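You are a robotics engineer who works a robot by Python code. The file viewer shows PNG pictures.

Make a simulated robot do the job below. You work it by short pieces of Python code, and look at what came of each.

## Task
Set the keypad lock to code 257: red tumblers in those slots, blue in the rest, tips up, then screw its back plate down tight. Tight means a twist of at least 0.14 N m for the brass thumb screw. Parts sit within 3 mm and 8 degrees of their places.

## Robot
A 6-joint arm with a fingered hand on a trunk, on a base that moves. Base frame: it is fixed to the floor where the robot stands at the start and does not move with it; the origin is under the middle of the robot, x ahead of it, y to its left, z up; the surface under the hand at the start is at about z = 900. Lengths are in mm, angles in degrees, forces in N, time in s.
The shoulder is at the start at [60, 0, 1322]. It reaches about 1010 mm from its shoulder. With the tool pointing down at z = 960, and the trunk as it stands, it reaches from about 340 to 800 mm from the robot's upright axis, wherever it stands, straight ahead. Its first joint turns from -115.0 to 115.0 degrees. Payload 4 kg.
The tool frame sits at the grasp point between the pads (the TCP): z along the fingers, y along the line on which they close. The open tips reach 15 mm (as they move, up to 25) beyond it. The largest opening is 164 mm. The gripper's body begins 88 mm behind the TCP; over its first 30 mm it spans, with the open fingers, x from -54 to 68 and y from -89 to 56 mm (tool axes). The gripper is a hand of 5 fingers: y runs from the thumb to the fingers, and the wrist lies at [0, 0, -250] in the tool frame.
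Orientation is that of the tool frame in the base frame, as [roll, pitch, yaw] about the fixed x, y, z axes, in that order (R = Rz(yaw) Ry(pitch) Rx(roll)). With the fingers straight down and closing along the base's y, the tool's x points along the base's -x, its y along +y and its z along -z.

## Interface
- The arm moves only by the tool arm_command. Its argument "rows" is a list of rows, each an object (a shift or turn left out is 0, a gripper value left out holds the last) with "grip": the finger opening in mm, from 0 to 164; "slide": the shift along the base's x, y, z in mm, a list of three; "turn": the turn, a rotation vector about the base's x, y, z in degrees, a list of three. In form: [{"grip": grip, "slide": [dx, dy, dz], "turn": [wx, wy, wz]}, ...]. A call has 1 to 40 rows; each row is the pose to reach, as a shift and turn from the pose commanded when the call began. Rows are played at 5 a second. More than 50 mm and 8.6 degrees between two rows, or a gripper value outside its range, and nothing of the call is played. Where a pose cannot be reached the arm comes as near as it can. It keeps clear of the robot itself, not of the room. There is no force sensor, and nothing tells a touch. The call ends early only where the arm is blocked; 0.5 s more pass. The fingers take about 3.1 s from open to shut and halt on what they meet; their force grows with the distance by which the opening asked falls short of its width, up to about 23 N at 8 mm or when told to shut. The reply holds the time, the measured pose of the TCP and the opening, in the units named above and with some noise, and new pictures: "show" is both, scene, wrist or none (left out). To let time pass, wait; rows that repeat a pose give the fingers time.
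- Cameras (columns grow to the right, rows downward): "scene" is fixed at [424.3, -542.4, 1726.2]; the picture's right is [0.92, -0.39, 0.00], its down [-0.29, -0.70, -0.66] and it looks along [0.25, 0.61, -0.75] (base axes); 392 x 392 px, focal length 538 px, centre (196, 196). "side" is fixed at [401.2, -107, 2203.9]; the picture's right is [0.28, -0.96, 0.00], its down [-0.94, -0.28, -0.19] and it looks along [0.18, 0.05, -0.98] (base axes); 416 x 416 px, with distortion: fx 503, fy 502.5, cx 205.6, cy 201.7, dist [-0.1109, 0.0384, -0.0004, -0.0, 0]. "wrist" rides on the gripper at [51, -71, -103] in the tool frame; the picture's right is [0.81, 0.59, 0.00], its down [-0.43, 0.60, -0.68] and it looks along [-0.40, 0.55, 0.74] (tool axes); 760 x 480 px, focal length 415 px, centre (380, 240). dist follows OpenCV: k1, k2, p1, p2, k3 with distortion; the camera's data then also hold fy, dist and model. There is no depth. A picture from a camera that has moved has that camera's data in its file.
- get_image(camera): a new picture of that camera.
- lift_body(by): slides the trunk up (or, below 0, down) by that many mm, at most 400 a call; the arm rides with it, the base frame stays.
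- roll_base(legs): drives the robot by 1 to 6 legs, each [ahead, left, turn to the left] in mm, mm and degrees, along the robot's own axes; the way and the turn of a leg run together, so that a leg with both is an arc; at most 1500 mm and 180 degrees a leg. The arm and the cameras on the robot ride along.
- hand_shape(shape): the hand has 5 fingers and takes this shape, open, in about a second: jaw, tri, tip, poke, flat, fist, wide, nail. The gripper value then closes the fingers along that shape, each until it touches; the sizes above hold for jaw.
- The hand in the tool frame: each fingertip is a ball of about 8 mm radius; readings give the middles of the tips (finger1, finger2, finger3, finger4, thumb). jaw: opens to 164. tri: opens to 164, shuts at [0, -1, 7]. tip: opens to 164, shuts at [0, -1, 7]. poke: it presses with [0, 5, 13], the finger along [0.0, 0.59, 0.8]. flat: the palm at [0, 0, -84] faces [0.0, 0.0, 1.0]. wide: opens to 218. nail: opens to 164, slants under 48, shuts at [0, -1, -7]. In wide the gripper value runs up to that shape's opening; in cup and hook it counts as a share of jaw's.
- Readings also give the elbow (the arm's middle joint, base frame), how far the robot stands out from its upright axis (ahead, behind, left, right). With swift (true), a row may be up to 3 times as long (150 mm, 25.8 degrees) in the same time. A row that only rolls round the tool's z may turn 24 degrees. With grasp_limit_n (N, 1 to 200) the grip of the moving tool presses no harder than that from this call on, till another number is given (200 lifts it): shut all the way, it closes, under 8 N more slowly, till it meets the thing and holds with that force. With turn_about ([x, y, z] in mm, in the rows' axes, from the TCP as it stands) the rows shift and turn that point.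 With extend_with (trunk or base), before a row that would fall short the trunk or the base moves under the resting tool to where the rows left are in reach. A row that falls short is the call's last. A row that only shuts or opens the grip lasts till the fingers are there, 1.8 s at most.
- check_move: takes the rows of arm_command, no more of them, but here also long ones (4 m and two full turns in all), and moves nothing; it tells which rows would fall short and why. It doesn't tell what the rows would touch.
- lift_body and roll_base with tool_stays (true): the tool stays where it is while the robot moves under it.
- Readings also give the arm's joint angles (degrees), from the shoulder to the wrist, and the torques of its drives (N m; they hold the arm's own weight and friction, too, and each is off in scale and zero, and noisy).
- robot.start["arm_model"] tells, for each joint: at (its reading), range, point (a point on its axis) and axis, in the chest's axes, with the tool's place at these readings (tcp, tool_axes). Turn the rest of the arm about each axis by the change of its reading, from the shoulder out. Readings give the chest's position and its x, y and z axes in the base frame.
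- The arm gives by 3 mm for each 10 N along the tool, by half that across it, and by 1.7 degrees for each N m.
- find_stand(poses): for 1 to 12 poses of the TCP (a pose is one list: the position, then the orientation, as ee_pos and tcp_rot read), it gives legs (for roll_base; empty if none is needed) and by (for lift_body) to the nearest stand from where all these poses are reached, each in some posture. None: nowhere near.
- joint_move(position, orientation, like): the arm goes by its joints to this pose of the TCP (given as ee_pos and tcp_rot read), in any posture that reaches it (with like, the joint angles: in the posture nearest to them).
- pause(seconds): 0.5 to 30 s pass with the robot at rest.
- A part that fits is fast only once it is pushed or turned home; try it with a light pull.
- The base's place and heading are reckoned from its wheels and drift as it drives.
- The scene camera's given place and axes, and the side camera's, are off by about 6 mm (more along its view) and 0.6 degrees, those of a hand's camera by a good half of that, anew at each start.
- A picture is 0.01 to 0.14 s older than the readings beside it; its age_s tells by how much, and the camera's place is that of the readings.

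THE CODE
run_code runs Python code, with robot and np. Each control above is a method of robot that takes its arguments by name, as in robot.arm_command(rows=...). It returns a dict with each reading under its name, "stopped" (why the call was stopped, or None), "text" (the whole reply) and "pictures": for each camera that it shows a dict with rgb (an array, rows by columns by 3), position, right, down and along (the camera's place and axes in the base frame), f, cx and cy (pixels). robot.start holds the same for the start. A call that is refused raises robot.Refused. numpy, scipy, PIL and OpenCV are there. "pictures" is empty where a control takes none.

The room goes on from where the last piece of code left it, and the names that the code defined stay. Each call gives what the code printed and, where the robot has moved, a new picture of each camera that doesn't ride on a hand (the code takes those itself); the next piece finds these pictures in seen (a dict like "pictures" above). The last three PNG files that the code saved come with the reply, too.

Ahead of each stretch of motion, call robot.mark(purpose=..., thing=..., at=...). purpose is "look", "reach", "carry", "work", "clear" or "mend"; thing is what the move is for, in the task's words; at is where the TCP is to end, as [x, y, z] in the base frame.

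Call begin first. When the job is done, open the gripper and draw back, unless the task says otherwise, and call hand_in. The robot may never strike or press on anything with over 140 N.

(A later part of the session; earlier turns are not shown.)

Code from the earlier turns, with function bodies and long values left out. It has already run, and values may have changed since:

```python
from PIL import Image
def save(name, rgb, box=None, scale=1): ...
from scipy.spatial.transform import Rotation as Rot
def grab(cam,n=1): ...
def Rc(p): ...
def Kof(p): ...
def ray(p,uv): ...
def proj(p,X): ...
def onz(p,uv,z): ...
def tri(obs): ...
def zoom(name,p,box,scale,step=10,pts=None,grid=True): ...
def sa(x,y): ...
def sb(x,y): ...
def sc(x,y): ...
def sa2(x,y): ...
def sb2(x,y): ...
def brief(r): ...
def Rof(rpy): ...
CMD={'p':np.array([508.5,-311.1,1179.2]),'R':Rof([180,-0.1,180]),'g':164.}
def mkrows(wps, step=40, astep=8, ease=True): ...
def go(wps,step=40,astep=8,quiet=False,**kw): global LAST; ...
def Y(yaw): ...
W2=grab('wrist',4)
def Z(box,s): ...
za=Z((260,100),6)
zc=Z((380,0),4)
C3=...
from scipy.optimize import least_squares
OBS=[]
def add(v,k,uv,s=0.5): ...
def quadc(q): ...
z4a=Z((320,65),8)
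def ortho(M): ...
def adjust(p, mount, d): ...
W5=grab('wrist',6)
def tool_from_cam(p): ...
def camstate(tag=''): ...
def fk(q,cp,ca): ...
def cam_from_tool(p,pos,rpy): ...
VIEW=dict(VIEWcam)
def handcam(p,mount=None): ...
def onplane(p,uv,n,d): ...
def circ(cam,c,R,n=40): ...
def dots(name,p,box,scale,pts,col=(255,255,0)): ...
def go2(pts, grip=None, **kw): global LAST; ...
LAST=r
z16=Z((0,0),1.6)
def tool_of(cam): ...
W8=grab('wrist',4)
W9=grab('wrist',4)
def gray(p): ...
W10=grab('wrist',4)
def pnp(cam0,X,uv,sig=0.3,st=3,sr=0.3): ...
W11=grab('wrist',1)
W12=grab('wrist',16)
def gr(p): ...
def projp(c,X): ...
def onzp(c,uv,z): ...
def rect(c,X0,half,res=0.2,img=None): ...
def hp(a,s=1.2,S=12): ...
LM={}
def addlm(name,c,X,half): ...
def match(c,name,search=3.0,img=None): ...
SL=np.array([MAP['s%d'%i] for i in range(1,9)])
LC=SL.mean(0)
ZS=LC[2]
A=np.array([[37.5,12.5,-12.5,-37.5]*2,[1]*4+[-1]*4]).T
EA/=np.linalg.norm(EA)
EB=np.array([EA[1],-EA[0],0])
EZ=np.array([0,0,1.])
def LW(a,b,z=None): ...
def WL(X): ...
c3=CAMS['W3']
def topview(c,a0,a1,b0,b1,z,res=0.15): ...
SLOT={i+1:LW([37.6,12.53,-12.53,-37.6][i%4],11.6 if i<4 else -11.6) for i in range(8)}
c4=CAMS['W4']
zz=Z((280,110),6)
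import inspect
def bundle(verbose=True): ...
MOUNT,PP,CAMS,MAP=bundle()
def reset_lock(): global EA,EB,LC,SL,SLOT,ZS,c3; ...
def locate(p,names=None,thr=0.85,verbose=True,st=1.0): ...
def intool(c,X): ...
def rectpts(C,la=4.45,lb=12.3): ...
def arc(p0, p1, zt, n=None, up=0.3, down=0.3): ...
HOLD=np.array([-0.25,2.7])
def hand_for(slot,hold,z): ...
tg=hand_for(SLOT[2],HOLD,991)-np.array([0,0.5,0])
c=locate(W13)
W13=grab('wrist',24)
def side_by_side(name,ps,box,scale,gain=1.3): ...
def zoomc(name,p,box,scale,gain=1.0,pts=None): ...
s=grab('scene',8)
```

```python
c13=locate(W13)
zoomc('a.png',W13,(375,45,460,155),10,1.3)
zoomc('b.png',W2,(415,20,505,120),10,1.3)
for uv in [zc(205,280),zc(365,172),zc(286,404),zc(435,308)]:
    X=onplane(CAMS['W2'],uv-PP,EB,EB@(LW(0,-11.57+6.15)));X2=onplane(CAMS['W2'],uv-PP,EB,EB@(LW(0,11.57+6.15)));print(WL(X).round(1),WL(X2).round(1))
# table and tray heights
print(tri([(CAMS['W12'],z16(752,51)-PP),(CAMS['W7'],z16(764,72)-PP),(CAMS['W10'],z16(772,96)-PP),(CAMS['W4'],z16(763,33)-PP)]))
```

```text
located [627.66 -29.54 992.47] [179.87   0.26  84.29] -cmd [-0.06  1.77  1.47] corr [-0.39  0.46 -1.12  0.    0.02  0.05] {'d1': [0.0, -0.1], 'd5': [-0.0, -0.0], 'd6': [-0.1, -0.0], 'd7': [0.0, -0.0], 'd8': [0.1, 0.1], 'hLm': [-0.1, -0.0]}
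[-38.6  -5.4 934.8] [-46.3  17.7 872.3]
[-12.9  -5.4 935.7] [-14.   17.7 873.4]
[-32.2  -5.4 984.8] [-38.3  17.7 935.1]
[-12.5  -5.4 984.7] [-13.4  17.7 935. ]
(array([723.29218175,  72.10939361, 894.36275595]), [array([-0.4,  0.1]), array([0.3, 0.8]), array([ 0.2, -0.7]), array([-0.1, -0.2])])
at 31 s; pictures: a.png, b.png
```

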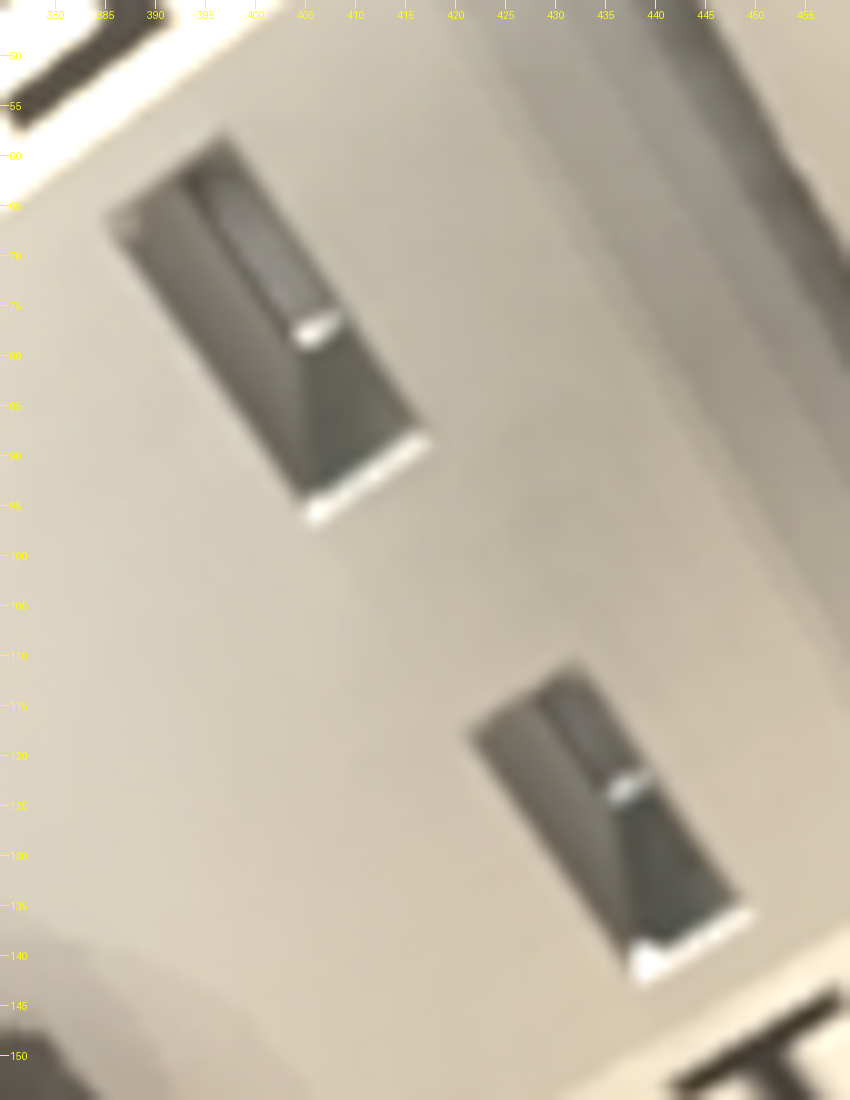

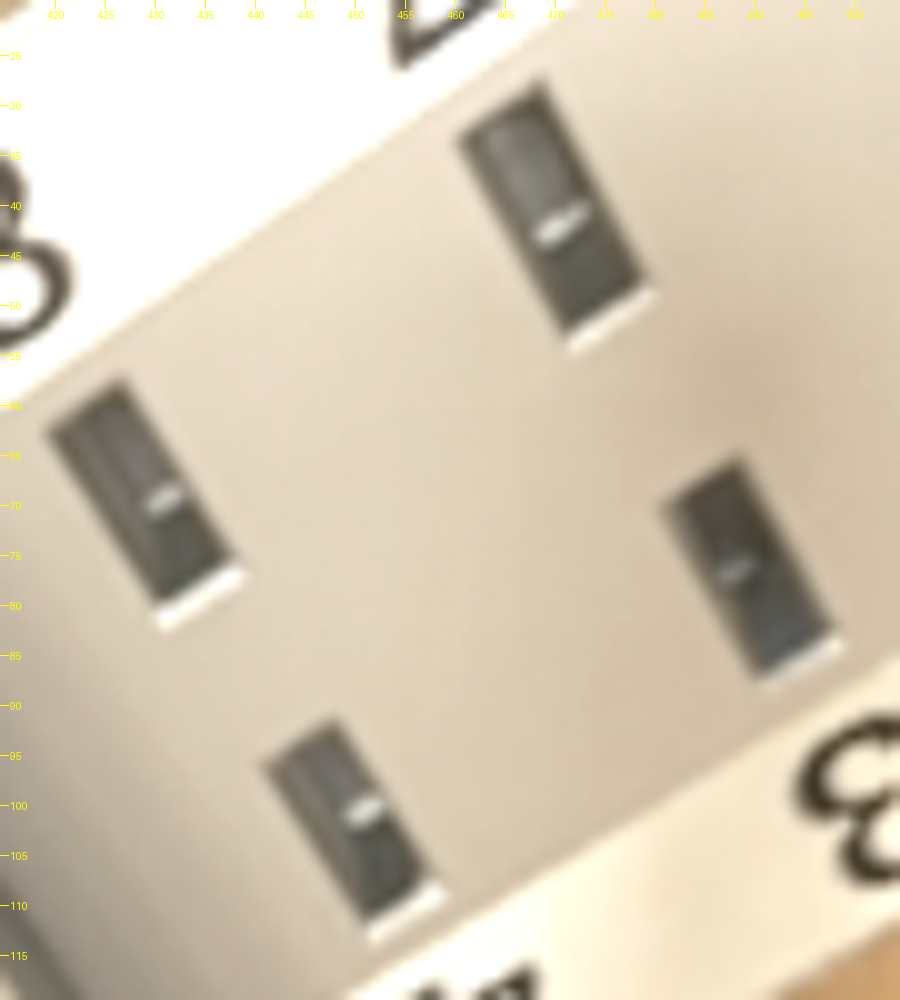

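```python
HOLD=np.array([-0.7,3.3])
def corr(c,slot,hold):
    e=intool(c,slot)[:2]-hold;return e[0]*EA+e[1]*EB
d=corr(c13,SLOT[2],HOLD);print(d)
q=CMD['p']+d
robot.mark(purpose='carry',thing='red tumbler',at=[q[0],q[1],983.5])
r=go2([([q[0],q[1],987],None),([q[0],q[1],983.5],None)])
W14=grab('wrist',12);c=locate(W14);print('slot in tool',intool(c,SLOT[2]).round(2))
zoomc('a.png',W14,(345,130,435,235),10,1.2,pts=projp(c,rectpts(SLOT[2])))
```

```text
[-0.56948335 -0.55794268 -0.        ]
cmd [627.1 -31.9 983.5] got [627.2, -31.4, 984.0] [179.9, 0.1, 84.2] grip 4.9 t 32.1 
 tips [[99.7, -31.2, -0.3], [6.1, 7.9, 5.4], [-6.6, 8.6, 6.0], [-89.2, -29.4, 4.8], [-0.1, -6.0, 5.1]] 
 tq [1.16, -20.32, 0.37, -5.67, 0.14, -0.47, -0.2]
located [627.28 -31.3  984.93] [179.85   0.18  84.33] -cmd [0.13 0.57 1.43] corr [ 0.02 -0.98  0.68 -0.01  0.01 -0.05] {'d1': [0.0, -0.0], 'd4': [-0.2, -0.2], 'd5': [0.1, -0.0], 'd6': [0.0, 0.0], 'd7': [-0.1, 0.1], 'hLm': [0.1, 0.0]}
slot in tool [ 0.39  3.   35.12]
at 32 s; pictures: scene, side, a.png
```

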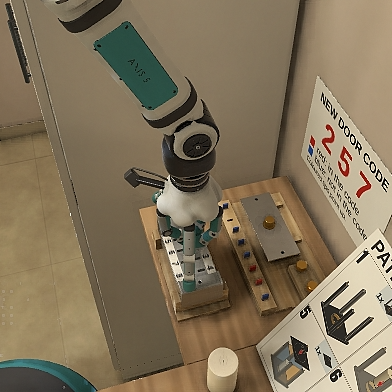

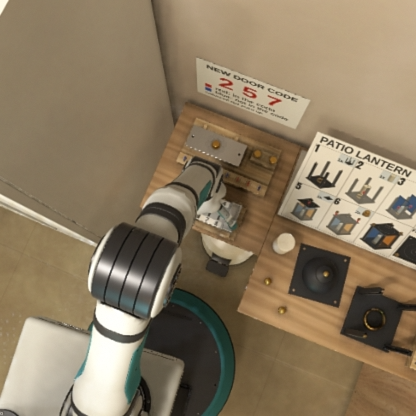

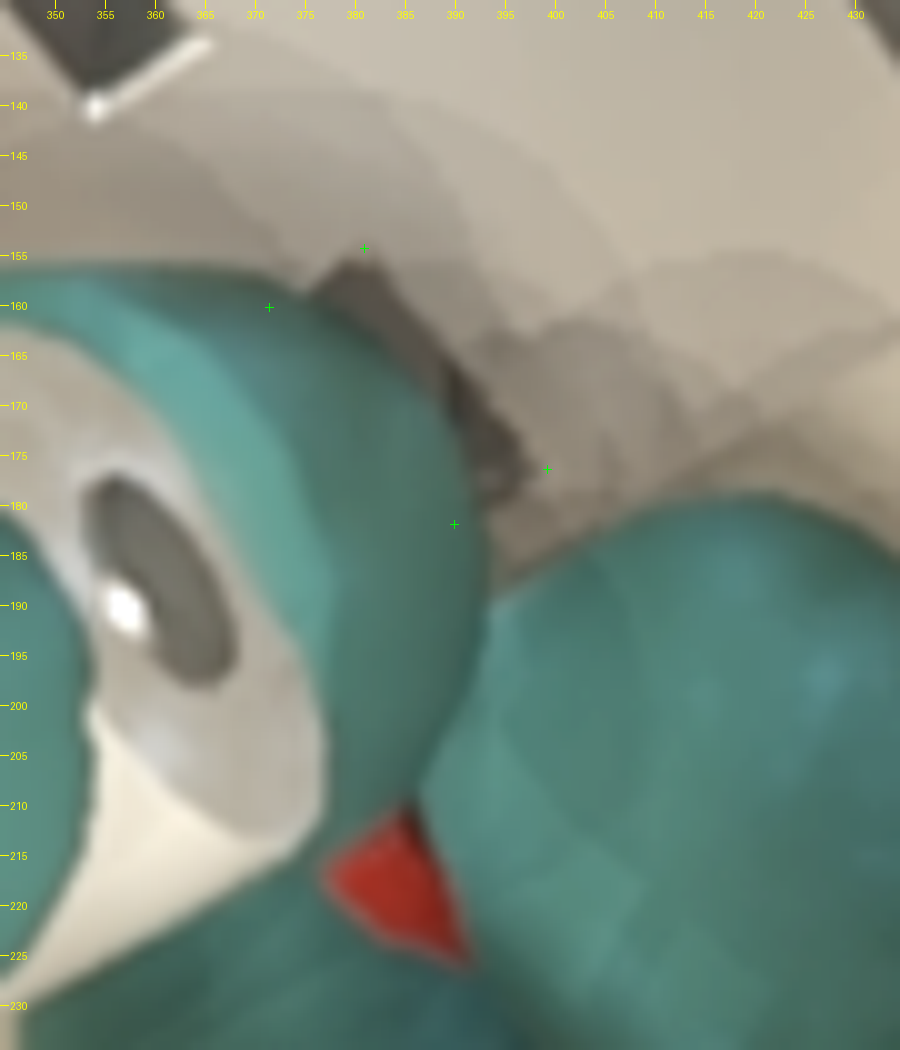

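```python
W14=grab('wrist',32);c14=locate(W14)
def stretch(p,box,scale,lo,hi):
    a=np.clip((p['rgb'].astype(float)-lo)/(hi-lo),0,1)*255;return zoom(None,a.astype(np.uint8),box,scale,step=5)
ims=[stretch(p,(372,148,412,196),11,15,130) for p in (W12,W13,W14)]
o=Image.new('RGB',(1320,528))
for i,m in enumerate(ims):o.paste(m,(440*i,0))
o.save('a.png')
print(W14['rgb'][168:192,388:402,0])
```

```text
located [627.28 -31.3  984.93] [179.85   0.18  84.33] -cmd [0.13 0.57 1.43] corr [ 0.02 -0.98  0.68 -0.01  0.01 -0.05] {'d1': [0.0, -0.0], 'd4': [-0.2, -0.2], 'd5': [0.1, -0.0], 'd6': [0.0, 0.0], 'd7': [-0.1, 0.1], 'hLm': [0.1, 0.0]}
[[ 55  46  36  45  63  79  93  97  98  98  99 101 103 106]
 [ 52  44  35  41  52  69  90  99  99  99 100 102 103 105]
 [ 52  43  34  40  47  63  89 100 102 101 101 103 104 105]
 [ 51  44  34  39  45  52  69  86 102 104 103 103 104 105]
 [ 50  46  39  40  45  47  50  66  92 103 105 104 105 106]
 [ 49  47  46  43  46  47  47  50  68  92 106 107 106 106]
 [ 48  48  48  44  45  46  47  47  58  87 107 108 107 107]
 [ 48  48  49  45  45  46  47  49  57  79  99 107 109 107]
 [ 48  48  49  46  47  50  52  51  54  67  84 104 113 109]
 [ 48  48  49  48  52  60  61  55  54  66  83 104 113 110]
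 [ 48  47  48  50  52  59  60  55  58  77  94 106 109 106]
 [ 47  47  48  49  48  50  52  54  63  77  90  97 102  97]
 [ 46  46  45  46  44  49  59  66  74  79  82  86  92  93]
 [ 46  45  44  44  46  57  74  81  82  82  82  83  87  93]
 [ 45  45  44  44  47  58  78  85  84  84  85  84  87  92]
 [ 45  44  43  43  44  52  73  83  85  86  86  86  84  81]
 [ 45  44  43  43  43  47  64  77  85  87  86  81  73  66]
 [ 45  43  43  43  42  46  61  71  80  82  76  68  62  57]
 [ 44  43  42  42  41  45  61  68  71  67  63  60  56  52]
 [ 44  42  41  41  41  45  62  65  62  60  60  56  51  46]
 [ 44  42  41  41  41  45  60  63  63  63  59  52  46  43]
 [ 43  42  41  41  40  44  60  66  66  61  54  48  44  43]
 [ 43  42  41  40  38  45  65  70  64  54  49  46  44  43]
 [ 43  42  41  39  36  46  67  66  56  50  47  46  44  44]]
at 32 s; pictures: a.png
```

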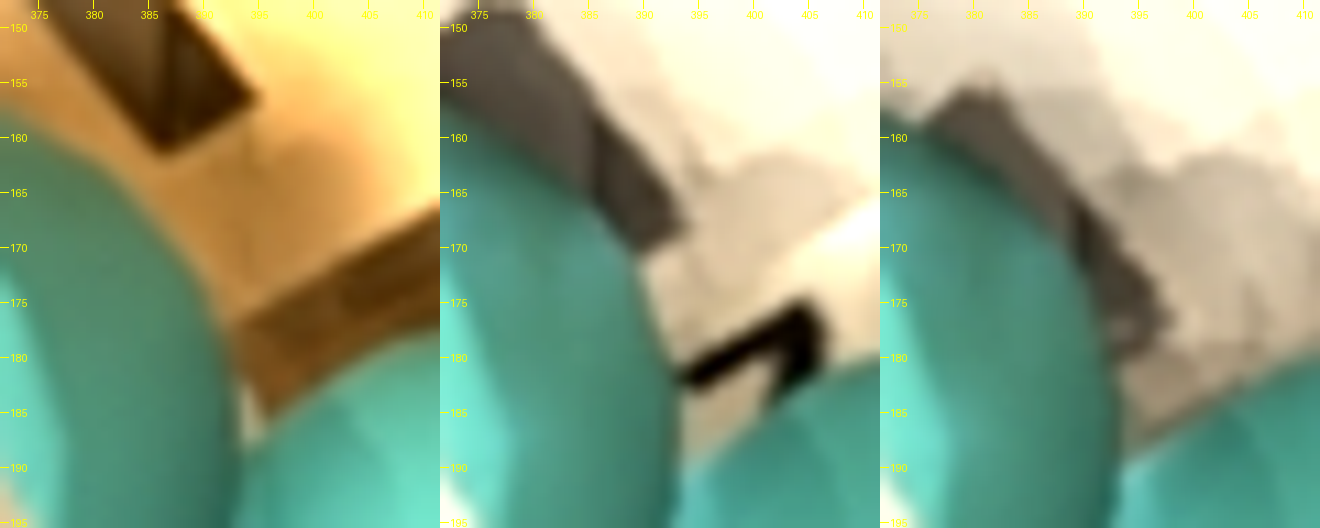

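```python
HOLD=np.array([-0.7,2.8])
def step(dxy,dz,slot,n=4,show=None):
    q=CMD['p']+dxy+np.array([0,0,dz]);r=go2([(q,None)])
    p=grab('wrist',n);c=locate(p,verbose=False);tp,_=tool_of(c);print('   true-cmd',(tp-CMD['p']).round(2),'slot in tool',intool(c,slot).round(2));return p,c
p,c=step(corr(c14,SLOT[2],HOLD)*0.8,-1.0,SLOT[2])
ps=[p]
if np.abs(intool(c,SLOT[2])[:2]-HOLD).max()<0.5:
    p,c=step(np.zeros(3),-3.5,SLOT[2]);ps.append(p)
side_by_side('a.png',[W14]+ps,(365,148,412,232),9)
```

```text
cmd [627.4 -31.  982.5] got [626.6, -29.4, 982.5] [179.9, 0.1, 84.2] grip 4.9 t 32.5 
 tips [[99.7, -31.2, -0.3], [6.1, 7.9, 5.4], [-6.6, 8.6, 6.0], [-89.2, -29.4, 4.8], [-0.1, -6.0, 5.1]] 
 tq [0.72, -19.82, 0.6, -6.15, 0.05, -0.5, -0.16]
   true-cmd [-0.32  0.81  1.7 ] slot in tool [-0.63  3.34 34.4 ]
at 33 s; pictures: scene, side, a.png
```

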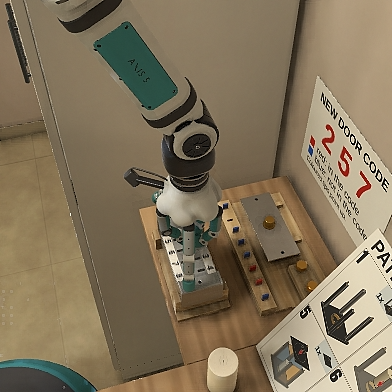

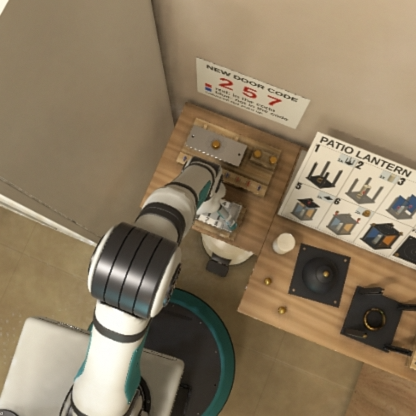

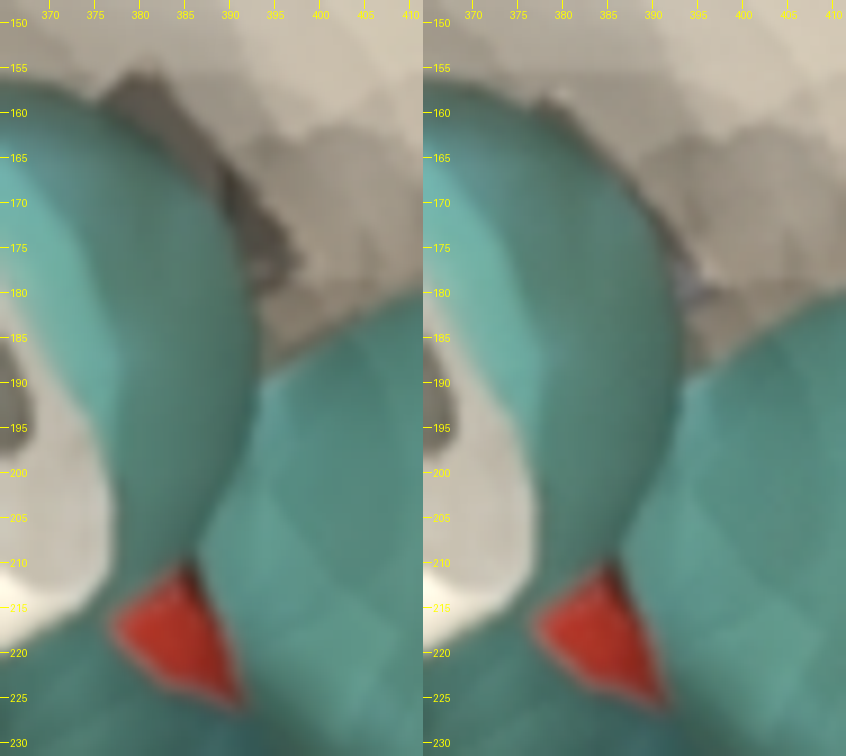

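```python
p0=p
p1,c=step(0.4*EB,-3.5,SLOT[2]);ps=[p0,p1]
lag=tool_of(c)[0][2]-CMD['p'][2]
if lag<2.2:
    p2,c=step(np.zeros(3),-3.5,SLOT[2]);ps.append(p2)
side_by_side('a.png',ps,(365,148,412,232),9)
```

```text
cmd [627.8 -31.1 979. ] got [627.3, -30.2, 980.0] [179.8, 0.1, 84.2] grip 4.5 t 33.2 
 tips [[99.7, -31.2, -0.3], [6.9, 7.5, 6.0], [-6.6, 8.6, 6.0], [-89.2, -29.4, 4.8], [-0.1, -6.0, 5.1]] 
 tq [0.85, -19.63, 0.51, -5.56, 0.14, -0.47, -0.15]
   true-cmd [0.03 0.72 1.94] slot in tool [-0.61  2.56 31.13]
cmd [627.8 -31.1 975.5] got [628.4, -29.8, 977.3] [179.9, 0.5, 84.1] grip 4.5 t 33.9 
 tips [[99.7, -31.2, -0.3], [6.9, 7.5, 6.0], [-6.6, 8.6, 6.0], [-89.2, -29.4, 4.8], [-0.1, -6.0, 5.1]] 
 tq [1.6, -18.29, 0.68, -4.97, 0.12, -0.34, -0.26]
   true-cmd [0.5  1.05 2.65] slot in tool [-0.81  2.17 28.35]
at 34 s; pictures: scene, side, a.png
```

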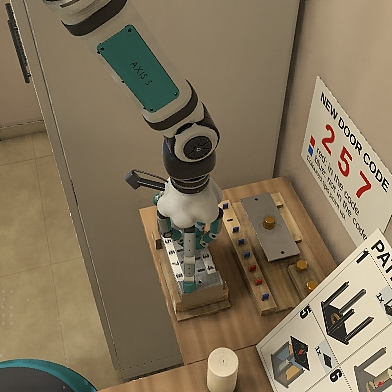

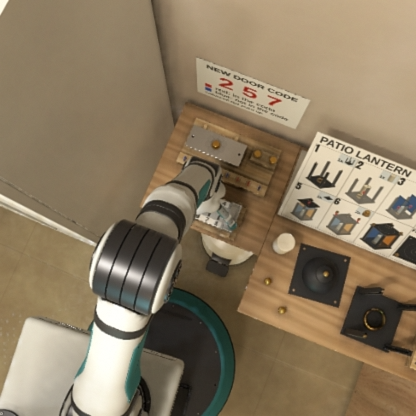

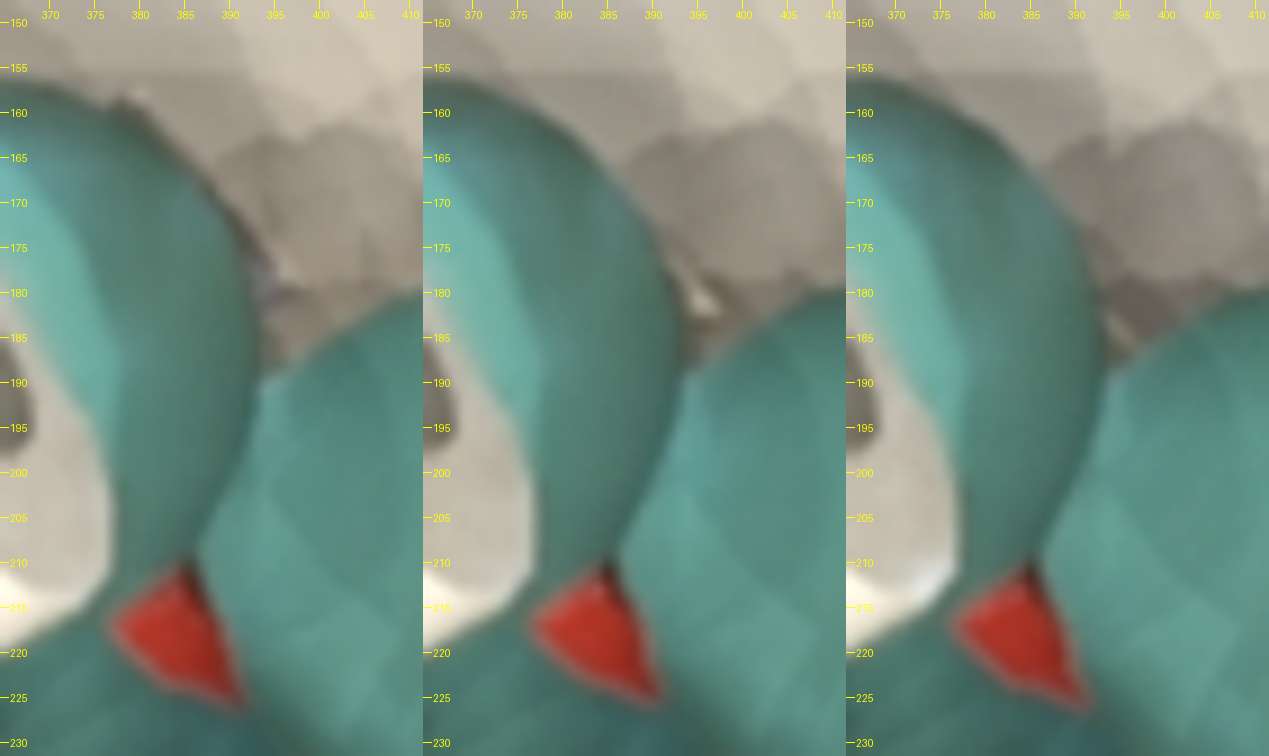

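```python
for p in ps: locate(p)
save('c.png',ps[-1]['rgb'],scale=1.6)
s=grab('scene',8);zoom('b.png',s,(150,200,240,310),8)
tp,Rt=tool_of(c);print([WL(tp+Rt@np.array(t)).round(1) for t in LAST['fingertips']])
zoomc('a.png',ps[-1],(60,170,220,350),6,1.2)
```

```text
located [627.07 -30.2  984.2 ] [179.9    0.26  84.31] -cmd [-0.72  0.85  8.7 ] corr [ 0.36 -0.11 -0.45  0.    0.01 -0.01] {'d1': [-0.0, -0.0], 'd4': [-0.1, -0.1], 'd5': [0.0, -0.0], 'd6': [0.0, -0.0], 'd7': [0.0, 0.1], 'hLm': [-0.0, 0.0]}
located [627.83 -30.33 980.94] [179.85   0.24  84.29] -cmd [0.03 0.72 5.44] corr [-0.77 -1.17  0.24 -0.02  0.01  0.04] {'d1': [-0.0, -0.0], 'd4': [-0.0, 0.0], 'd5': [-0.0, -0.0], 'd6': [-0.0, 0.0], 'd7': [0.0, 0.1], 'pRm': [0.7, -0.1], 'hLm': [-0.0, -0.1]}
located [628.29 -30.   978.15] [179.93   0.59  84.22] -cmd [0.5  1.05 2.65] corr [-0.14  0.66  1.33  0.01  0.    0.01] {'d1': [0.1, 0.0], 'd4': [-0.1, -0.0], 'd5': [0.0, -0.0], 'd6': [-0.0, 0.0], 'pRm': [0.6, -0.3], 'hLm': [0.0, 0.1]}
[array([113.3, -21.8, 977.4]), array([ 20.4,  16.9, 972.1]), array([  6.9,  18. , 972.2]), array([-75.6, -20.1, 974.2]), array([ 13.5,   3.4, 973. ])]
at 34 s; pictures: c.png, b.png, a.png
```

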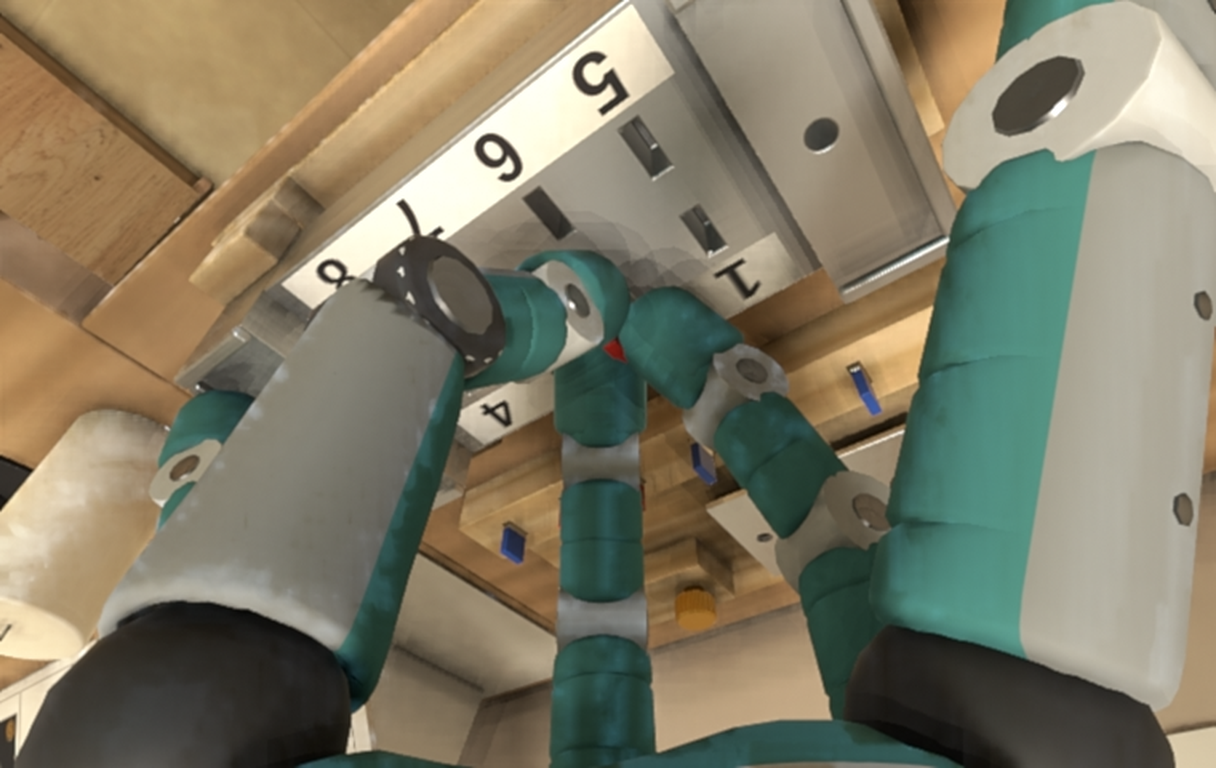

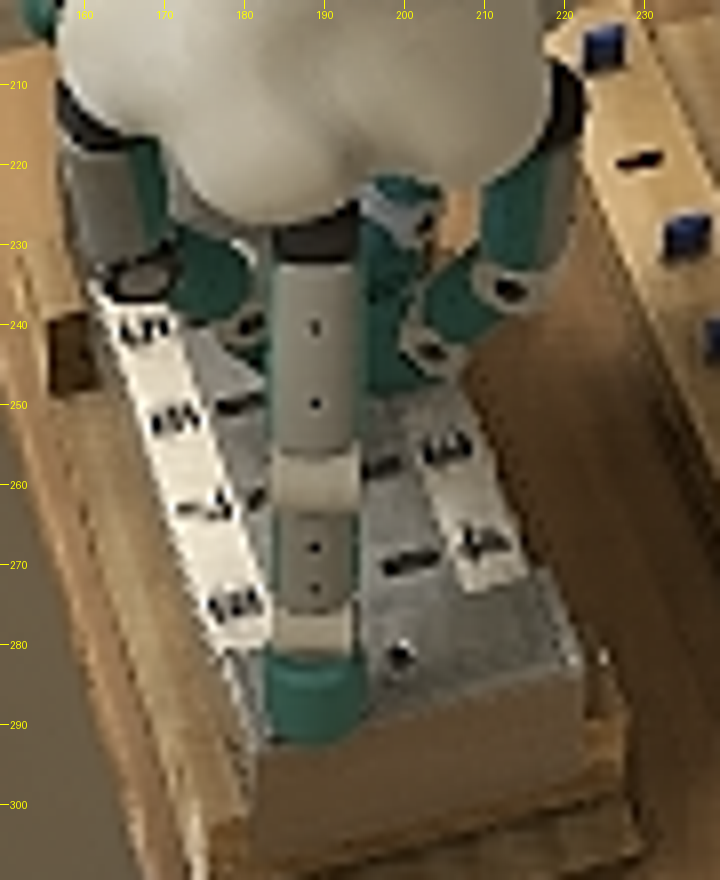

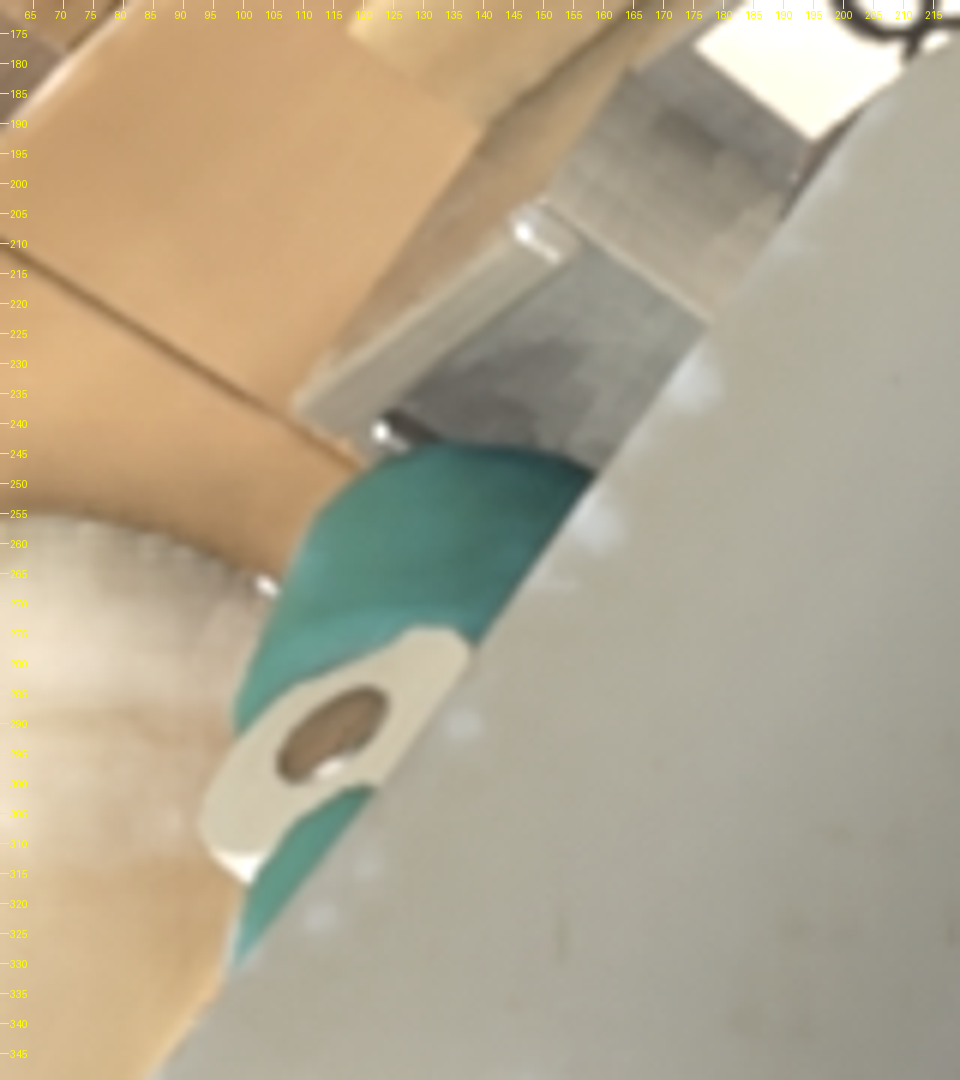

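```python
tp,Rt=tool_of(c)
piv=CMD['p']+np.array([0,0,-27.5])+2.5*EB
Rl=Rot.from_rotvec(-EB*3.0,degrees=True)
R84=CMD['R']
q=piv+Rl.apply(CMD['p']-piv);q2=q+Rl.apply([0,0,-2.5])
r=go2([(q,Rl*R84),(q2,None)])
p3=grab('wrist',6);c=locate(p3);print('slot in tool',intool(c,SLOT[2]).round(2))
side_by_side('a.png',ps[1:]+[p3],(365,148,412,232),9)
```

```text
cmd [627.9 -29.7 973. ] got [626.7, -27.1, 973.7] [-179.9, 3.2, 84.0] grip 4.5 t 34.5 
 tips [[99.7, -31.2, -0.3], [6.9, 7.5, 6.0], [-6.6, 8.6, 6.0], [-89.2, -29.4, 4.8], [-0.1, -6.0, 5.1]] 
 tq [1.35, -20.26, 0.43, -5.4, 0.14, -0.42, -0.2]
located [627.33 -28.59 975.04] [179.93   3.26  84.17] -cmd [-0.59  1.16  2.08] corr [-0.06  0.51 -0.91  0.01  0.01 -0.01] {'d1': [0.0, -0.1], 'd4': [-0.1, -0.0], 'd5': [0.1, -0.0], 'd6': [0.0, 0.1], 'hLm': [-0.1, 0.2]}
slot in tool [-0.98  3.28 25.33]
at 35 s; pictures: scene, side, a.png
```

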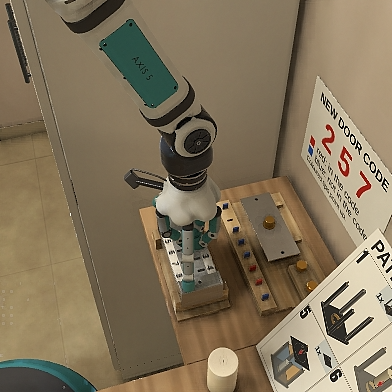

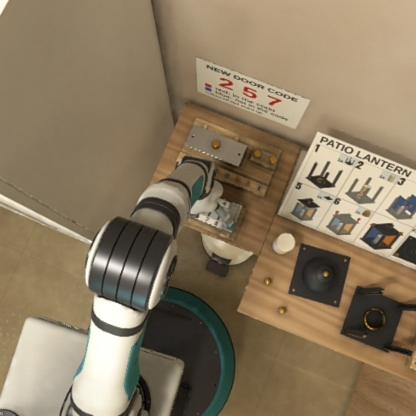

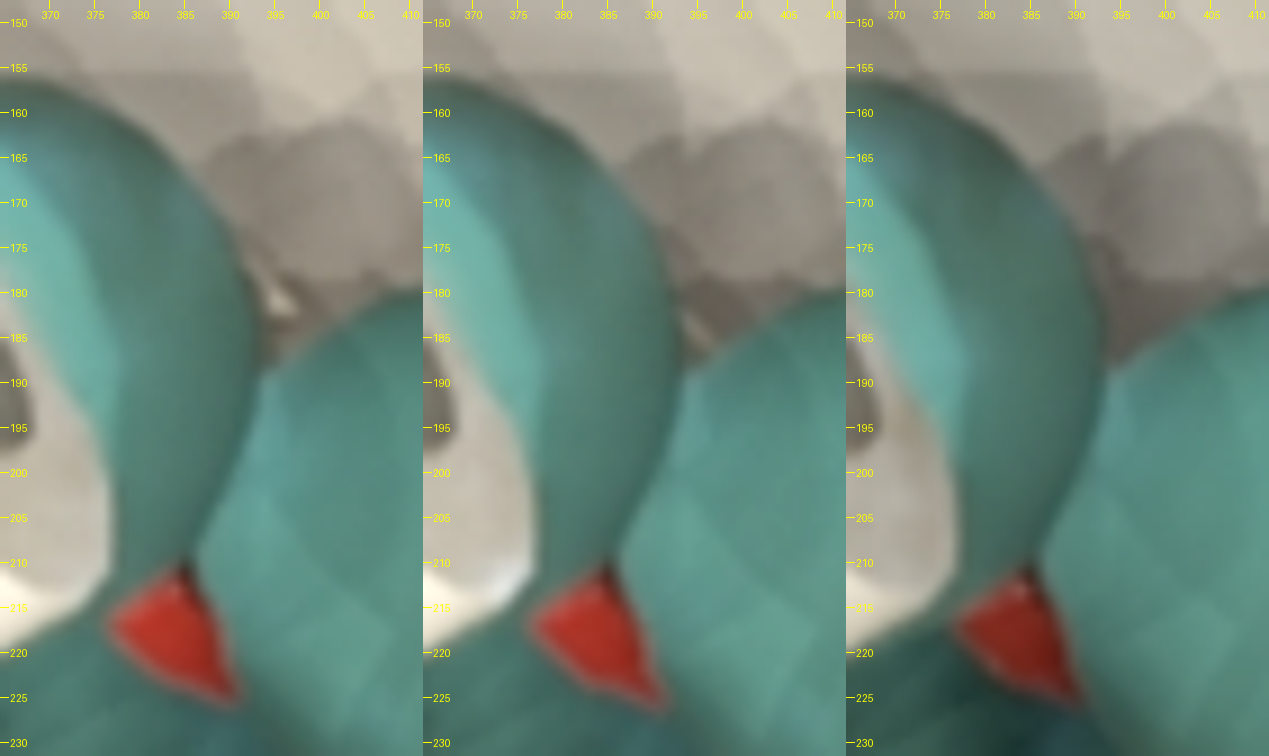

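```python
robot.mark(purpose='clear',thing='red tumbler',at=CMD['p'].tolist())
r=go2([(CMD['p'],None,22)])
W15=grab('wrist',4);c=locate(W15)
save('c.png',W15['rgb'],scale=1.6);zoomc('a.png',W15,(335,140,445,245),9,1.2,pts=projp(c,rectpts(SLOT[2])))
```

```text
cmd [627.9 -29.7 973. ] got [626.8, -27.1, 974.0] [180.0, 3.1, 84.1] grip 21.7 t 36.2 
 tips [[105.9, -34.3, -4.7], [12.2, 15.4, 7.8], [-12.1, 14.3, 6.4], [-113.2, -36.9, -11.4], [1.1, -18.6, 7.3]] 
 tq [1.21, -20.16, 0.52, -5.5, 0.09, -0.38, -0.22]
located [627.43 -28.59 975.28] [179.9    3.18  84.18] -cmd [-0.49  1.16  2.31] corr [-0.05  0.47 -0.94  0.02  0.02 -0.02] {'d1': [-0.1, 0.0], 'd4': [-0.1, 0.0], 'd5': [0.1, -0.0], 'd6': [0.0, -0.0], 'pRm': [0.2, -0.4], 'hLm': [0.0, 0.2]}
at 36 s; pictures: scene, side, c.png, a.png
```

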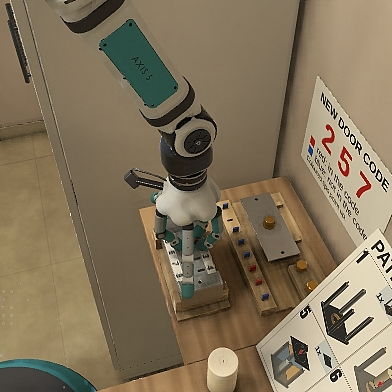

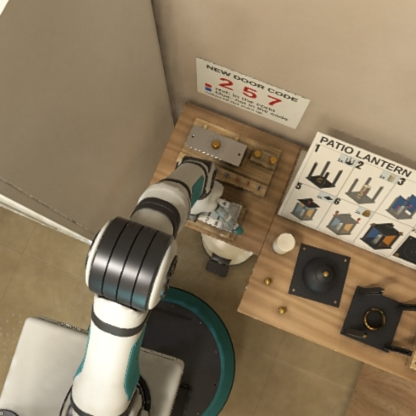

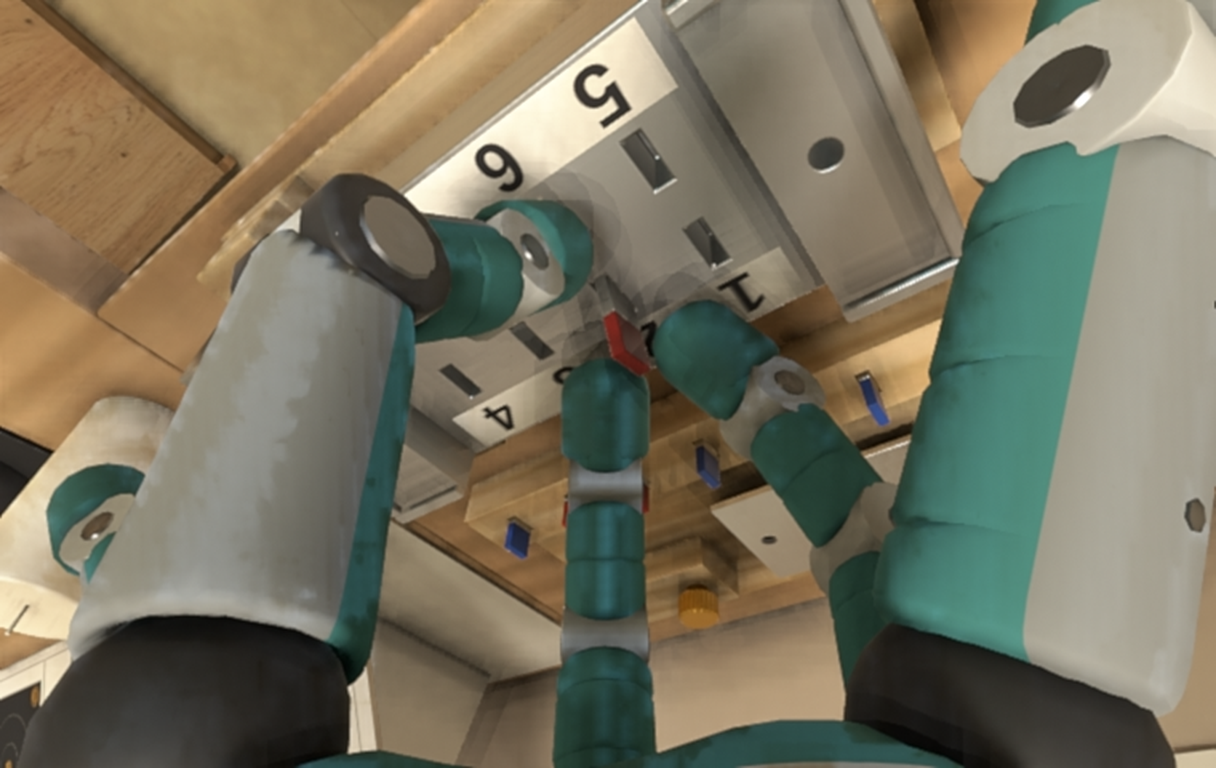

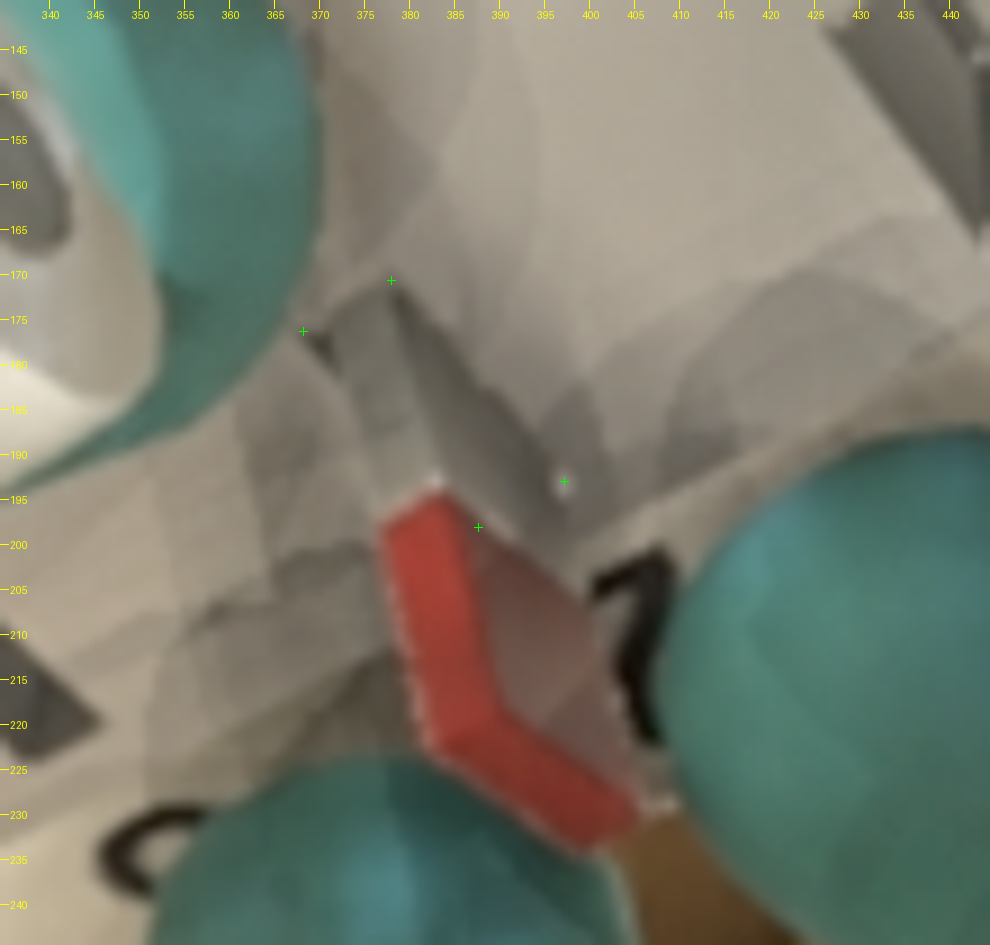

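```python
c15=c;zz=Z((335,140),9)
# body frame: x thin (a), y wide (b), z up; origin top centre
def fitbox(cam,obs,x0=None):
    def pts(x):
        R=Rot.from_rotvec(x[3:6],degrees=True).as_matrix();B=np.array([EA,EB,EZ]).T
        return np.array([LW(x[0],x[1],x[2])+B@(R@np.array([sx*1.5,sy*5.4,-(x[6] if h=='r' else h)])) for (sx,sy,h),_ in obs])
    uv=np.array([u for _,u in obs])
    def res(x): return np.concatenate([((projp(cam,pts(x))-uv)/0.4).ravel(),[(x[0]-x0[0])/1.5,x[5]/4,x[4]/6,(x[6]-10.3)/0.3]])
    s=least_squares(res,x0);cov=np.linalg.inv(s.jac.T@s.jac)
    return s.x,np.sqrt(np.diag(cov)),pts(s.x),s
obs=[((-1,-1,0),zz(421,745)),((1,-1,0),zz(497,703)),((1,1,0),zz(650,815)),((-1,1,0),zz(583,857)),((-1,-1,'r'),zz(377,528)),((1,-1,'r'),zz(440,488)),((1,1,'r'),zz(592,608))]
x,sd,P,s=fitbox(c15,obs,np.array([12.5,15,970,-15,0,0,10.3]));print(x.round(2),sd.round(2),s.fun.round(1))
R=Rot.from_rotvec(x[3:6],degrees=True).as_matrix()
for h in (20,21,22,24,26,28):
    print(h,[(np.array(x[:3])+R@np.array([0,sy*5.4,-h])).round(1) for sy in (-1,1)], (projp(c15,[LW(*(np.array(x[:3])+R@np.array([sx*1.5,-5.4,-h]))) for sx in (-1,1)])).round(1).tolist())
print(zz(327,330),zz(392,285))
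s=grab('scene',8);zoom('b.png',s,(165,215,225,275),14)
```

```text
[ 1.529e+01  1.584e+01  9.705e+02 -1.720e+01  3.610e+00 -2.500e-01  1.041e+01] [0.78 1.05 1.44 0.86 0.71 0.74 0.23] [ 1.5 -0.5 -1.3  0.6 -0.6  0.8  0.4 -1.1 -0.1 -0.2 -0.1  0.2  0.   0.3  1.9 -0.1  0.6  0.4]
20 [array([ 14.1,   4.8, 953. ]), array([ 14. ,  15.1, 949.8])] [[371.6, 177.6], [378.3, 173.3]]
21 [array([ 14. ,   4.5, 952.1]), array([ 14. ,  14.8, 948.9])] [[371.2, 175.6], [377.8, 171.3]]
22 [array([ 13.9,   4.2, 951.1]), array([ 13.9,  14.5, 947.9])] [[370.7, 173.5], [377.4, 169.2]]
24 [array([ 13.8,   3.6, 949.2]), array([ 13.8,  13.9, 946. ])] [[369.8, 169.5], [376.4, 165.2]]
26 [array([ 13.7,   3. , 947.3]), array([ 13.6,  13.3, 944.1])] [[368.9, 165.5], [375.4, 161.2]]
28 [array([ 13.6,   2.4, 945.4]), array([ 13.5,  12.7, 942.2])] [[368.0, 161.6], [374.4, 157.3]]
[370.83333333 176.16666667] [378.05555556 171.16666667]
at 36 s; pictures: b.png
```

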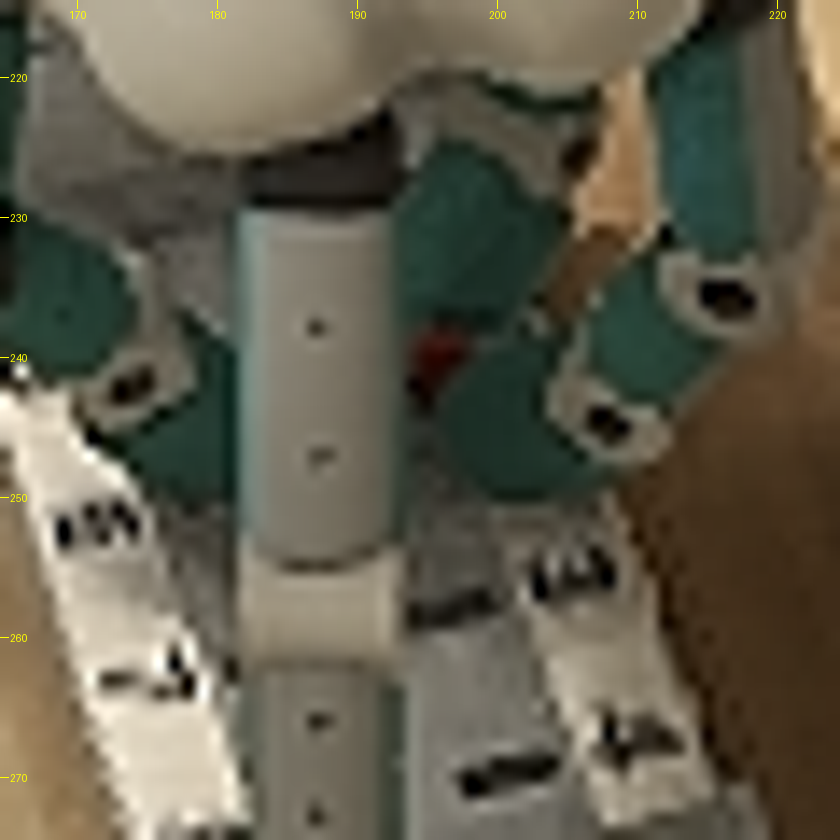

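```python
b0=CMD['p'].copy()
def off(a,b,z): return b0+a*EA+b*EB+z*EZ
robot.mark(purpose='mend',thing='red tumbler',at=off(-12.3,1.5,-2.5).tolist())
r=go2([(off(0,6,-1),None),(off(-4,9.5,-2),None),(off(-11,9.8,-2.5),None),(off(-12.3,7.5,-2.5),None),(off(-12.3,5,-2.5),None),(off(-12.3,3,-2.5),None),(off(-12.3,1.5,-2.5),None)])
W16=grab('wrist',4);c=locate(W16)
save('c.png',W16['rgb'],scale=1.6);zoomc('a.png',W16,(360,120,470,230),9,1.2,pts=projp(c,rectpts(SLOT[2])))
```

```text
cmd [628.2 -42.1 970.5] got [626.8, -40.9, 970.7] [180.0, 3.1, 84.1] grip 21.8 t 37.9 
 tips [[110.6, -36.0, -9.5], [12.2, 15.4, 7.8], [-11.3, 16.0, 7.1], [-111.8, -36.4, -9.4], [1.1, -18.6, 7.3]] 
 tq [0.6, -20.5, 0.5, -5.96, 0.06, -0.45, -0.16]
located [628.41 -41.49 971.44] [179.91   3.25  84.2 ] -cmd [0.22 0.65 0.97] corr [ 1.74  0.47 -0.04  0.   -0.01 -0.02] {'d1': [-0.1, -0.0], 'd4': [-0.1, -0.0], 'd5': [0.1, 0.1], 'd6': [0.0, 0.1], 'hLm': [0.2, -0.4]}
at 38 s; pictures: scene, side, c.png, a.png
```

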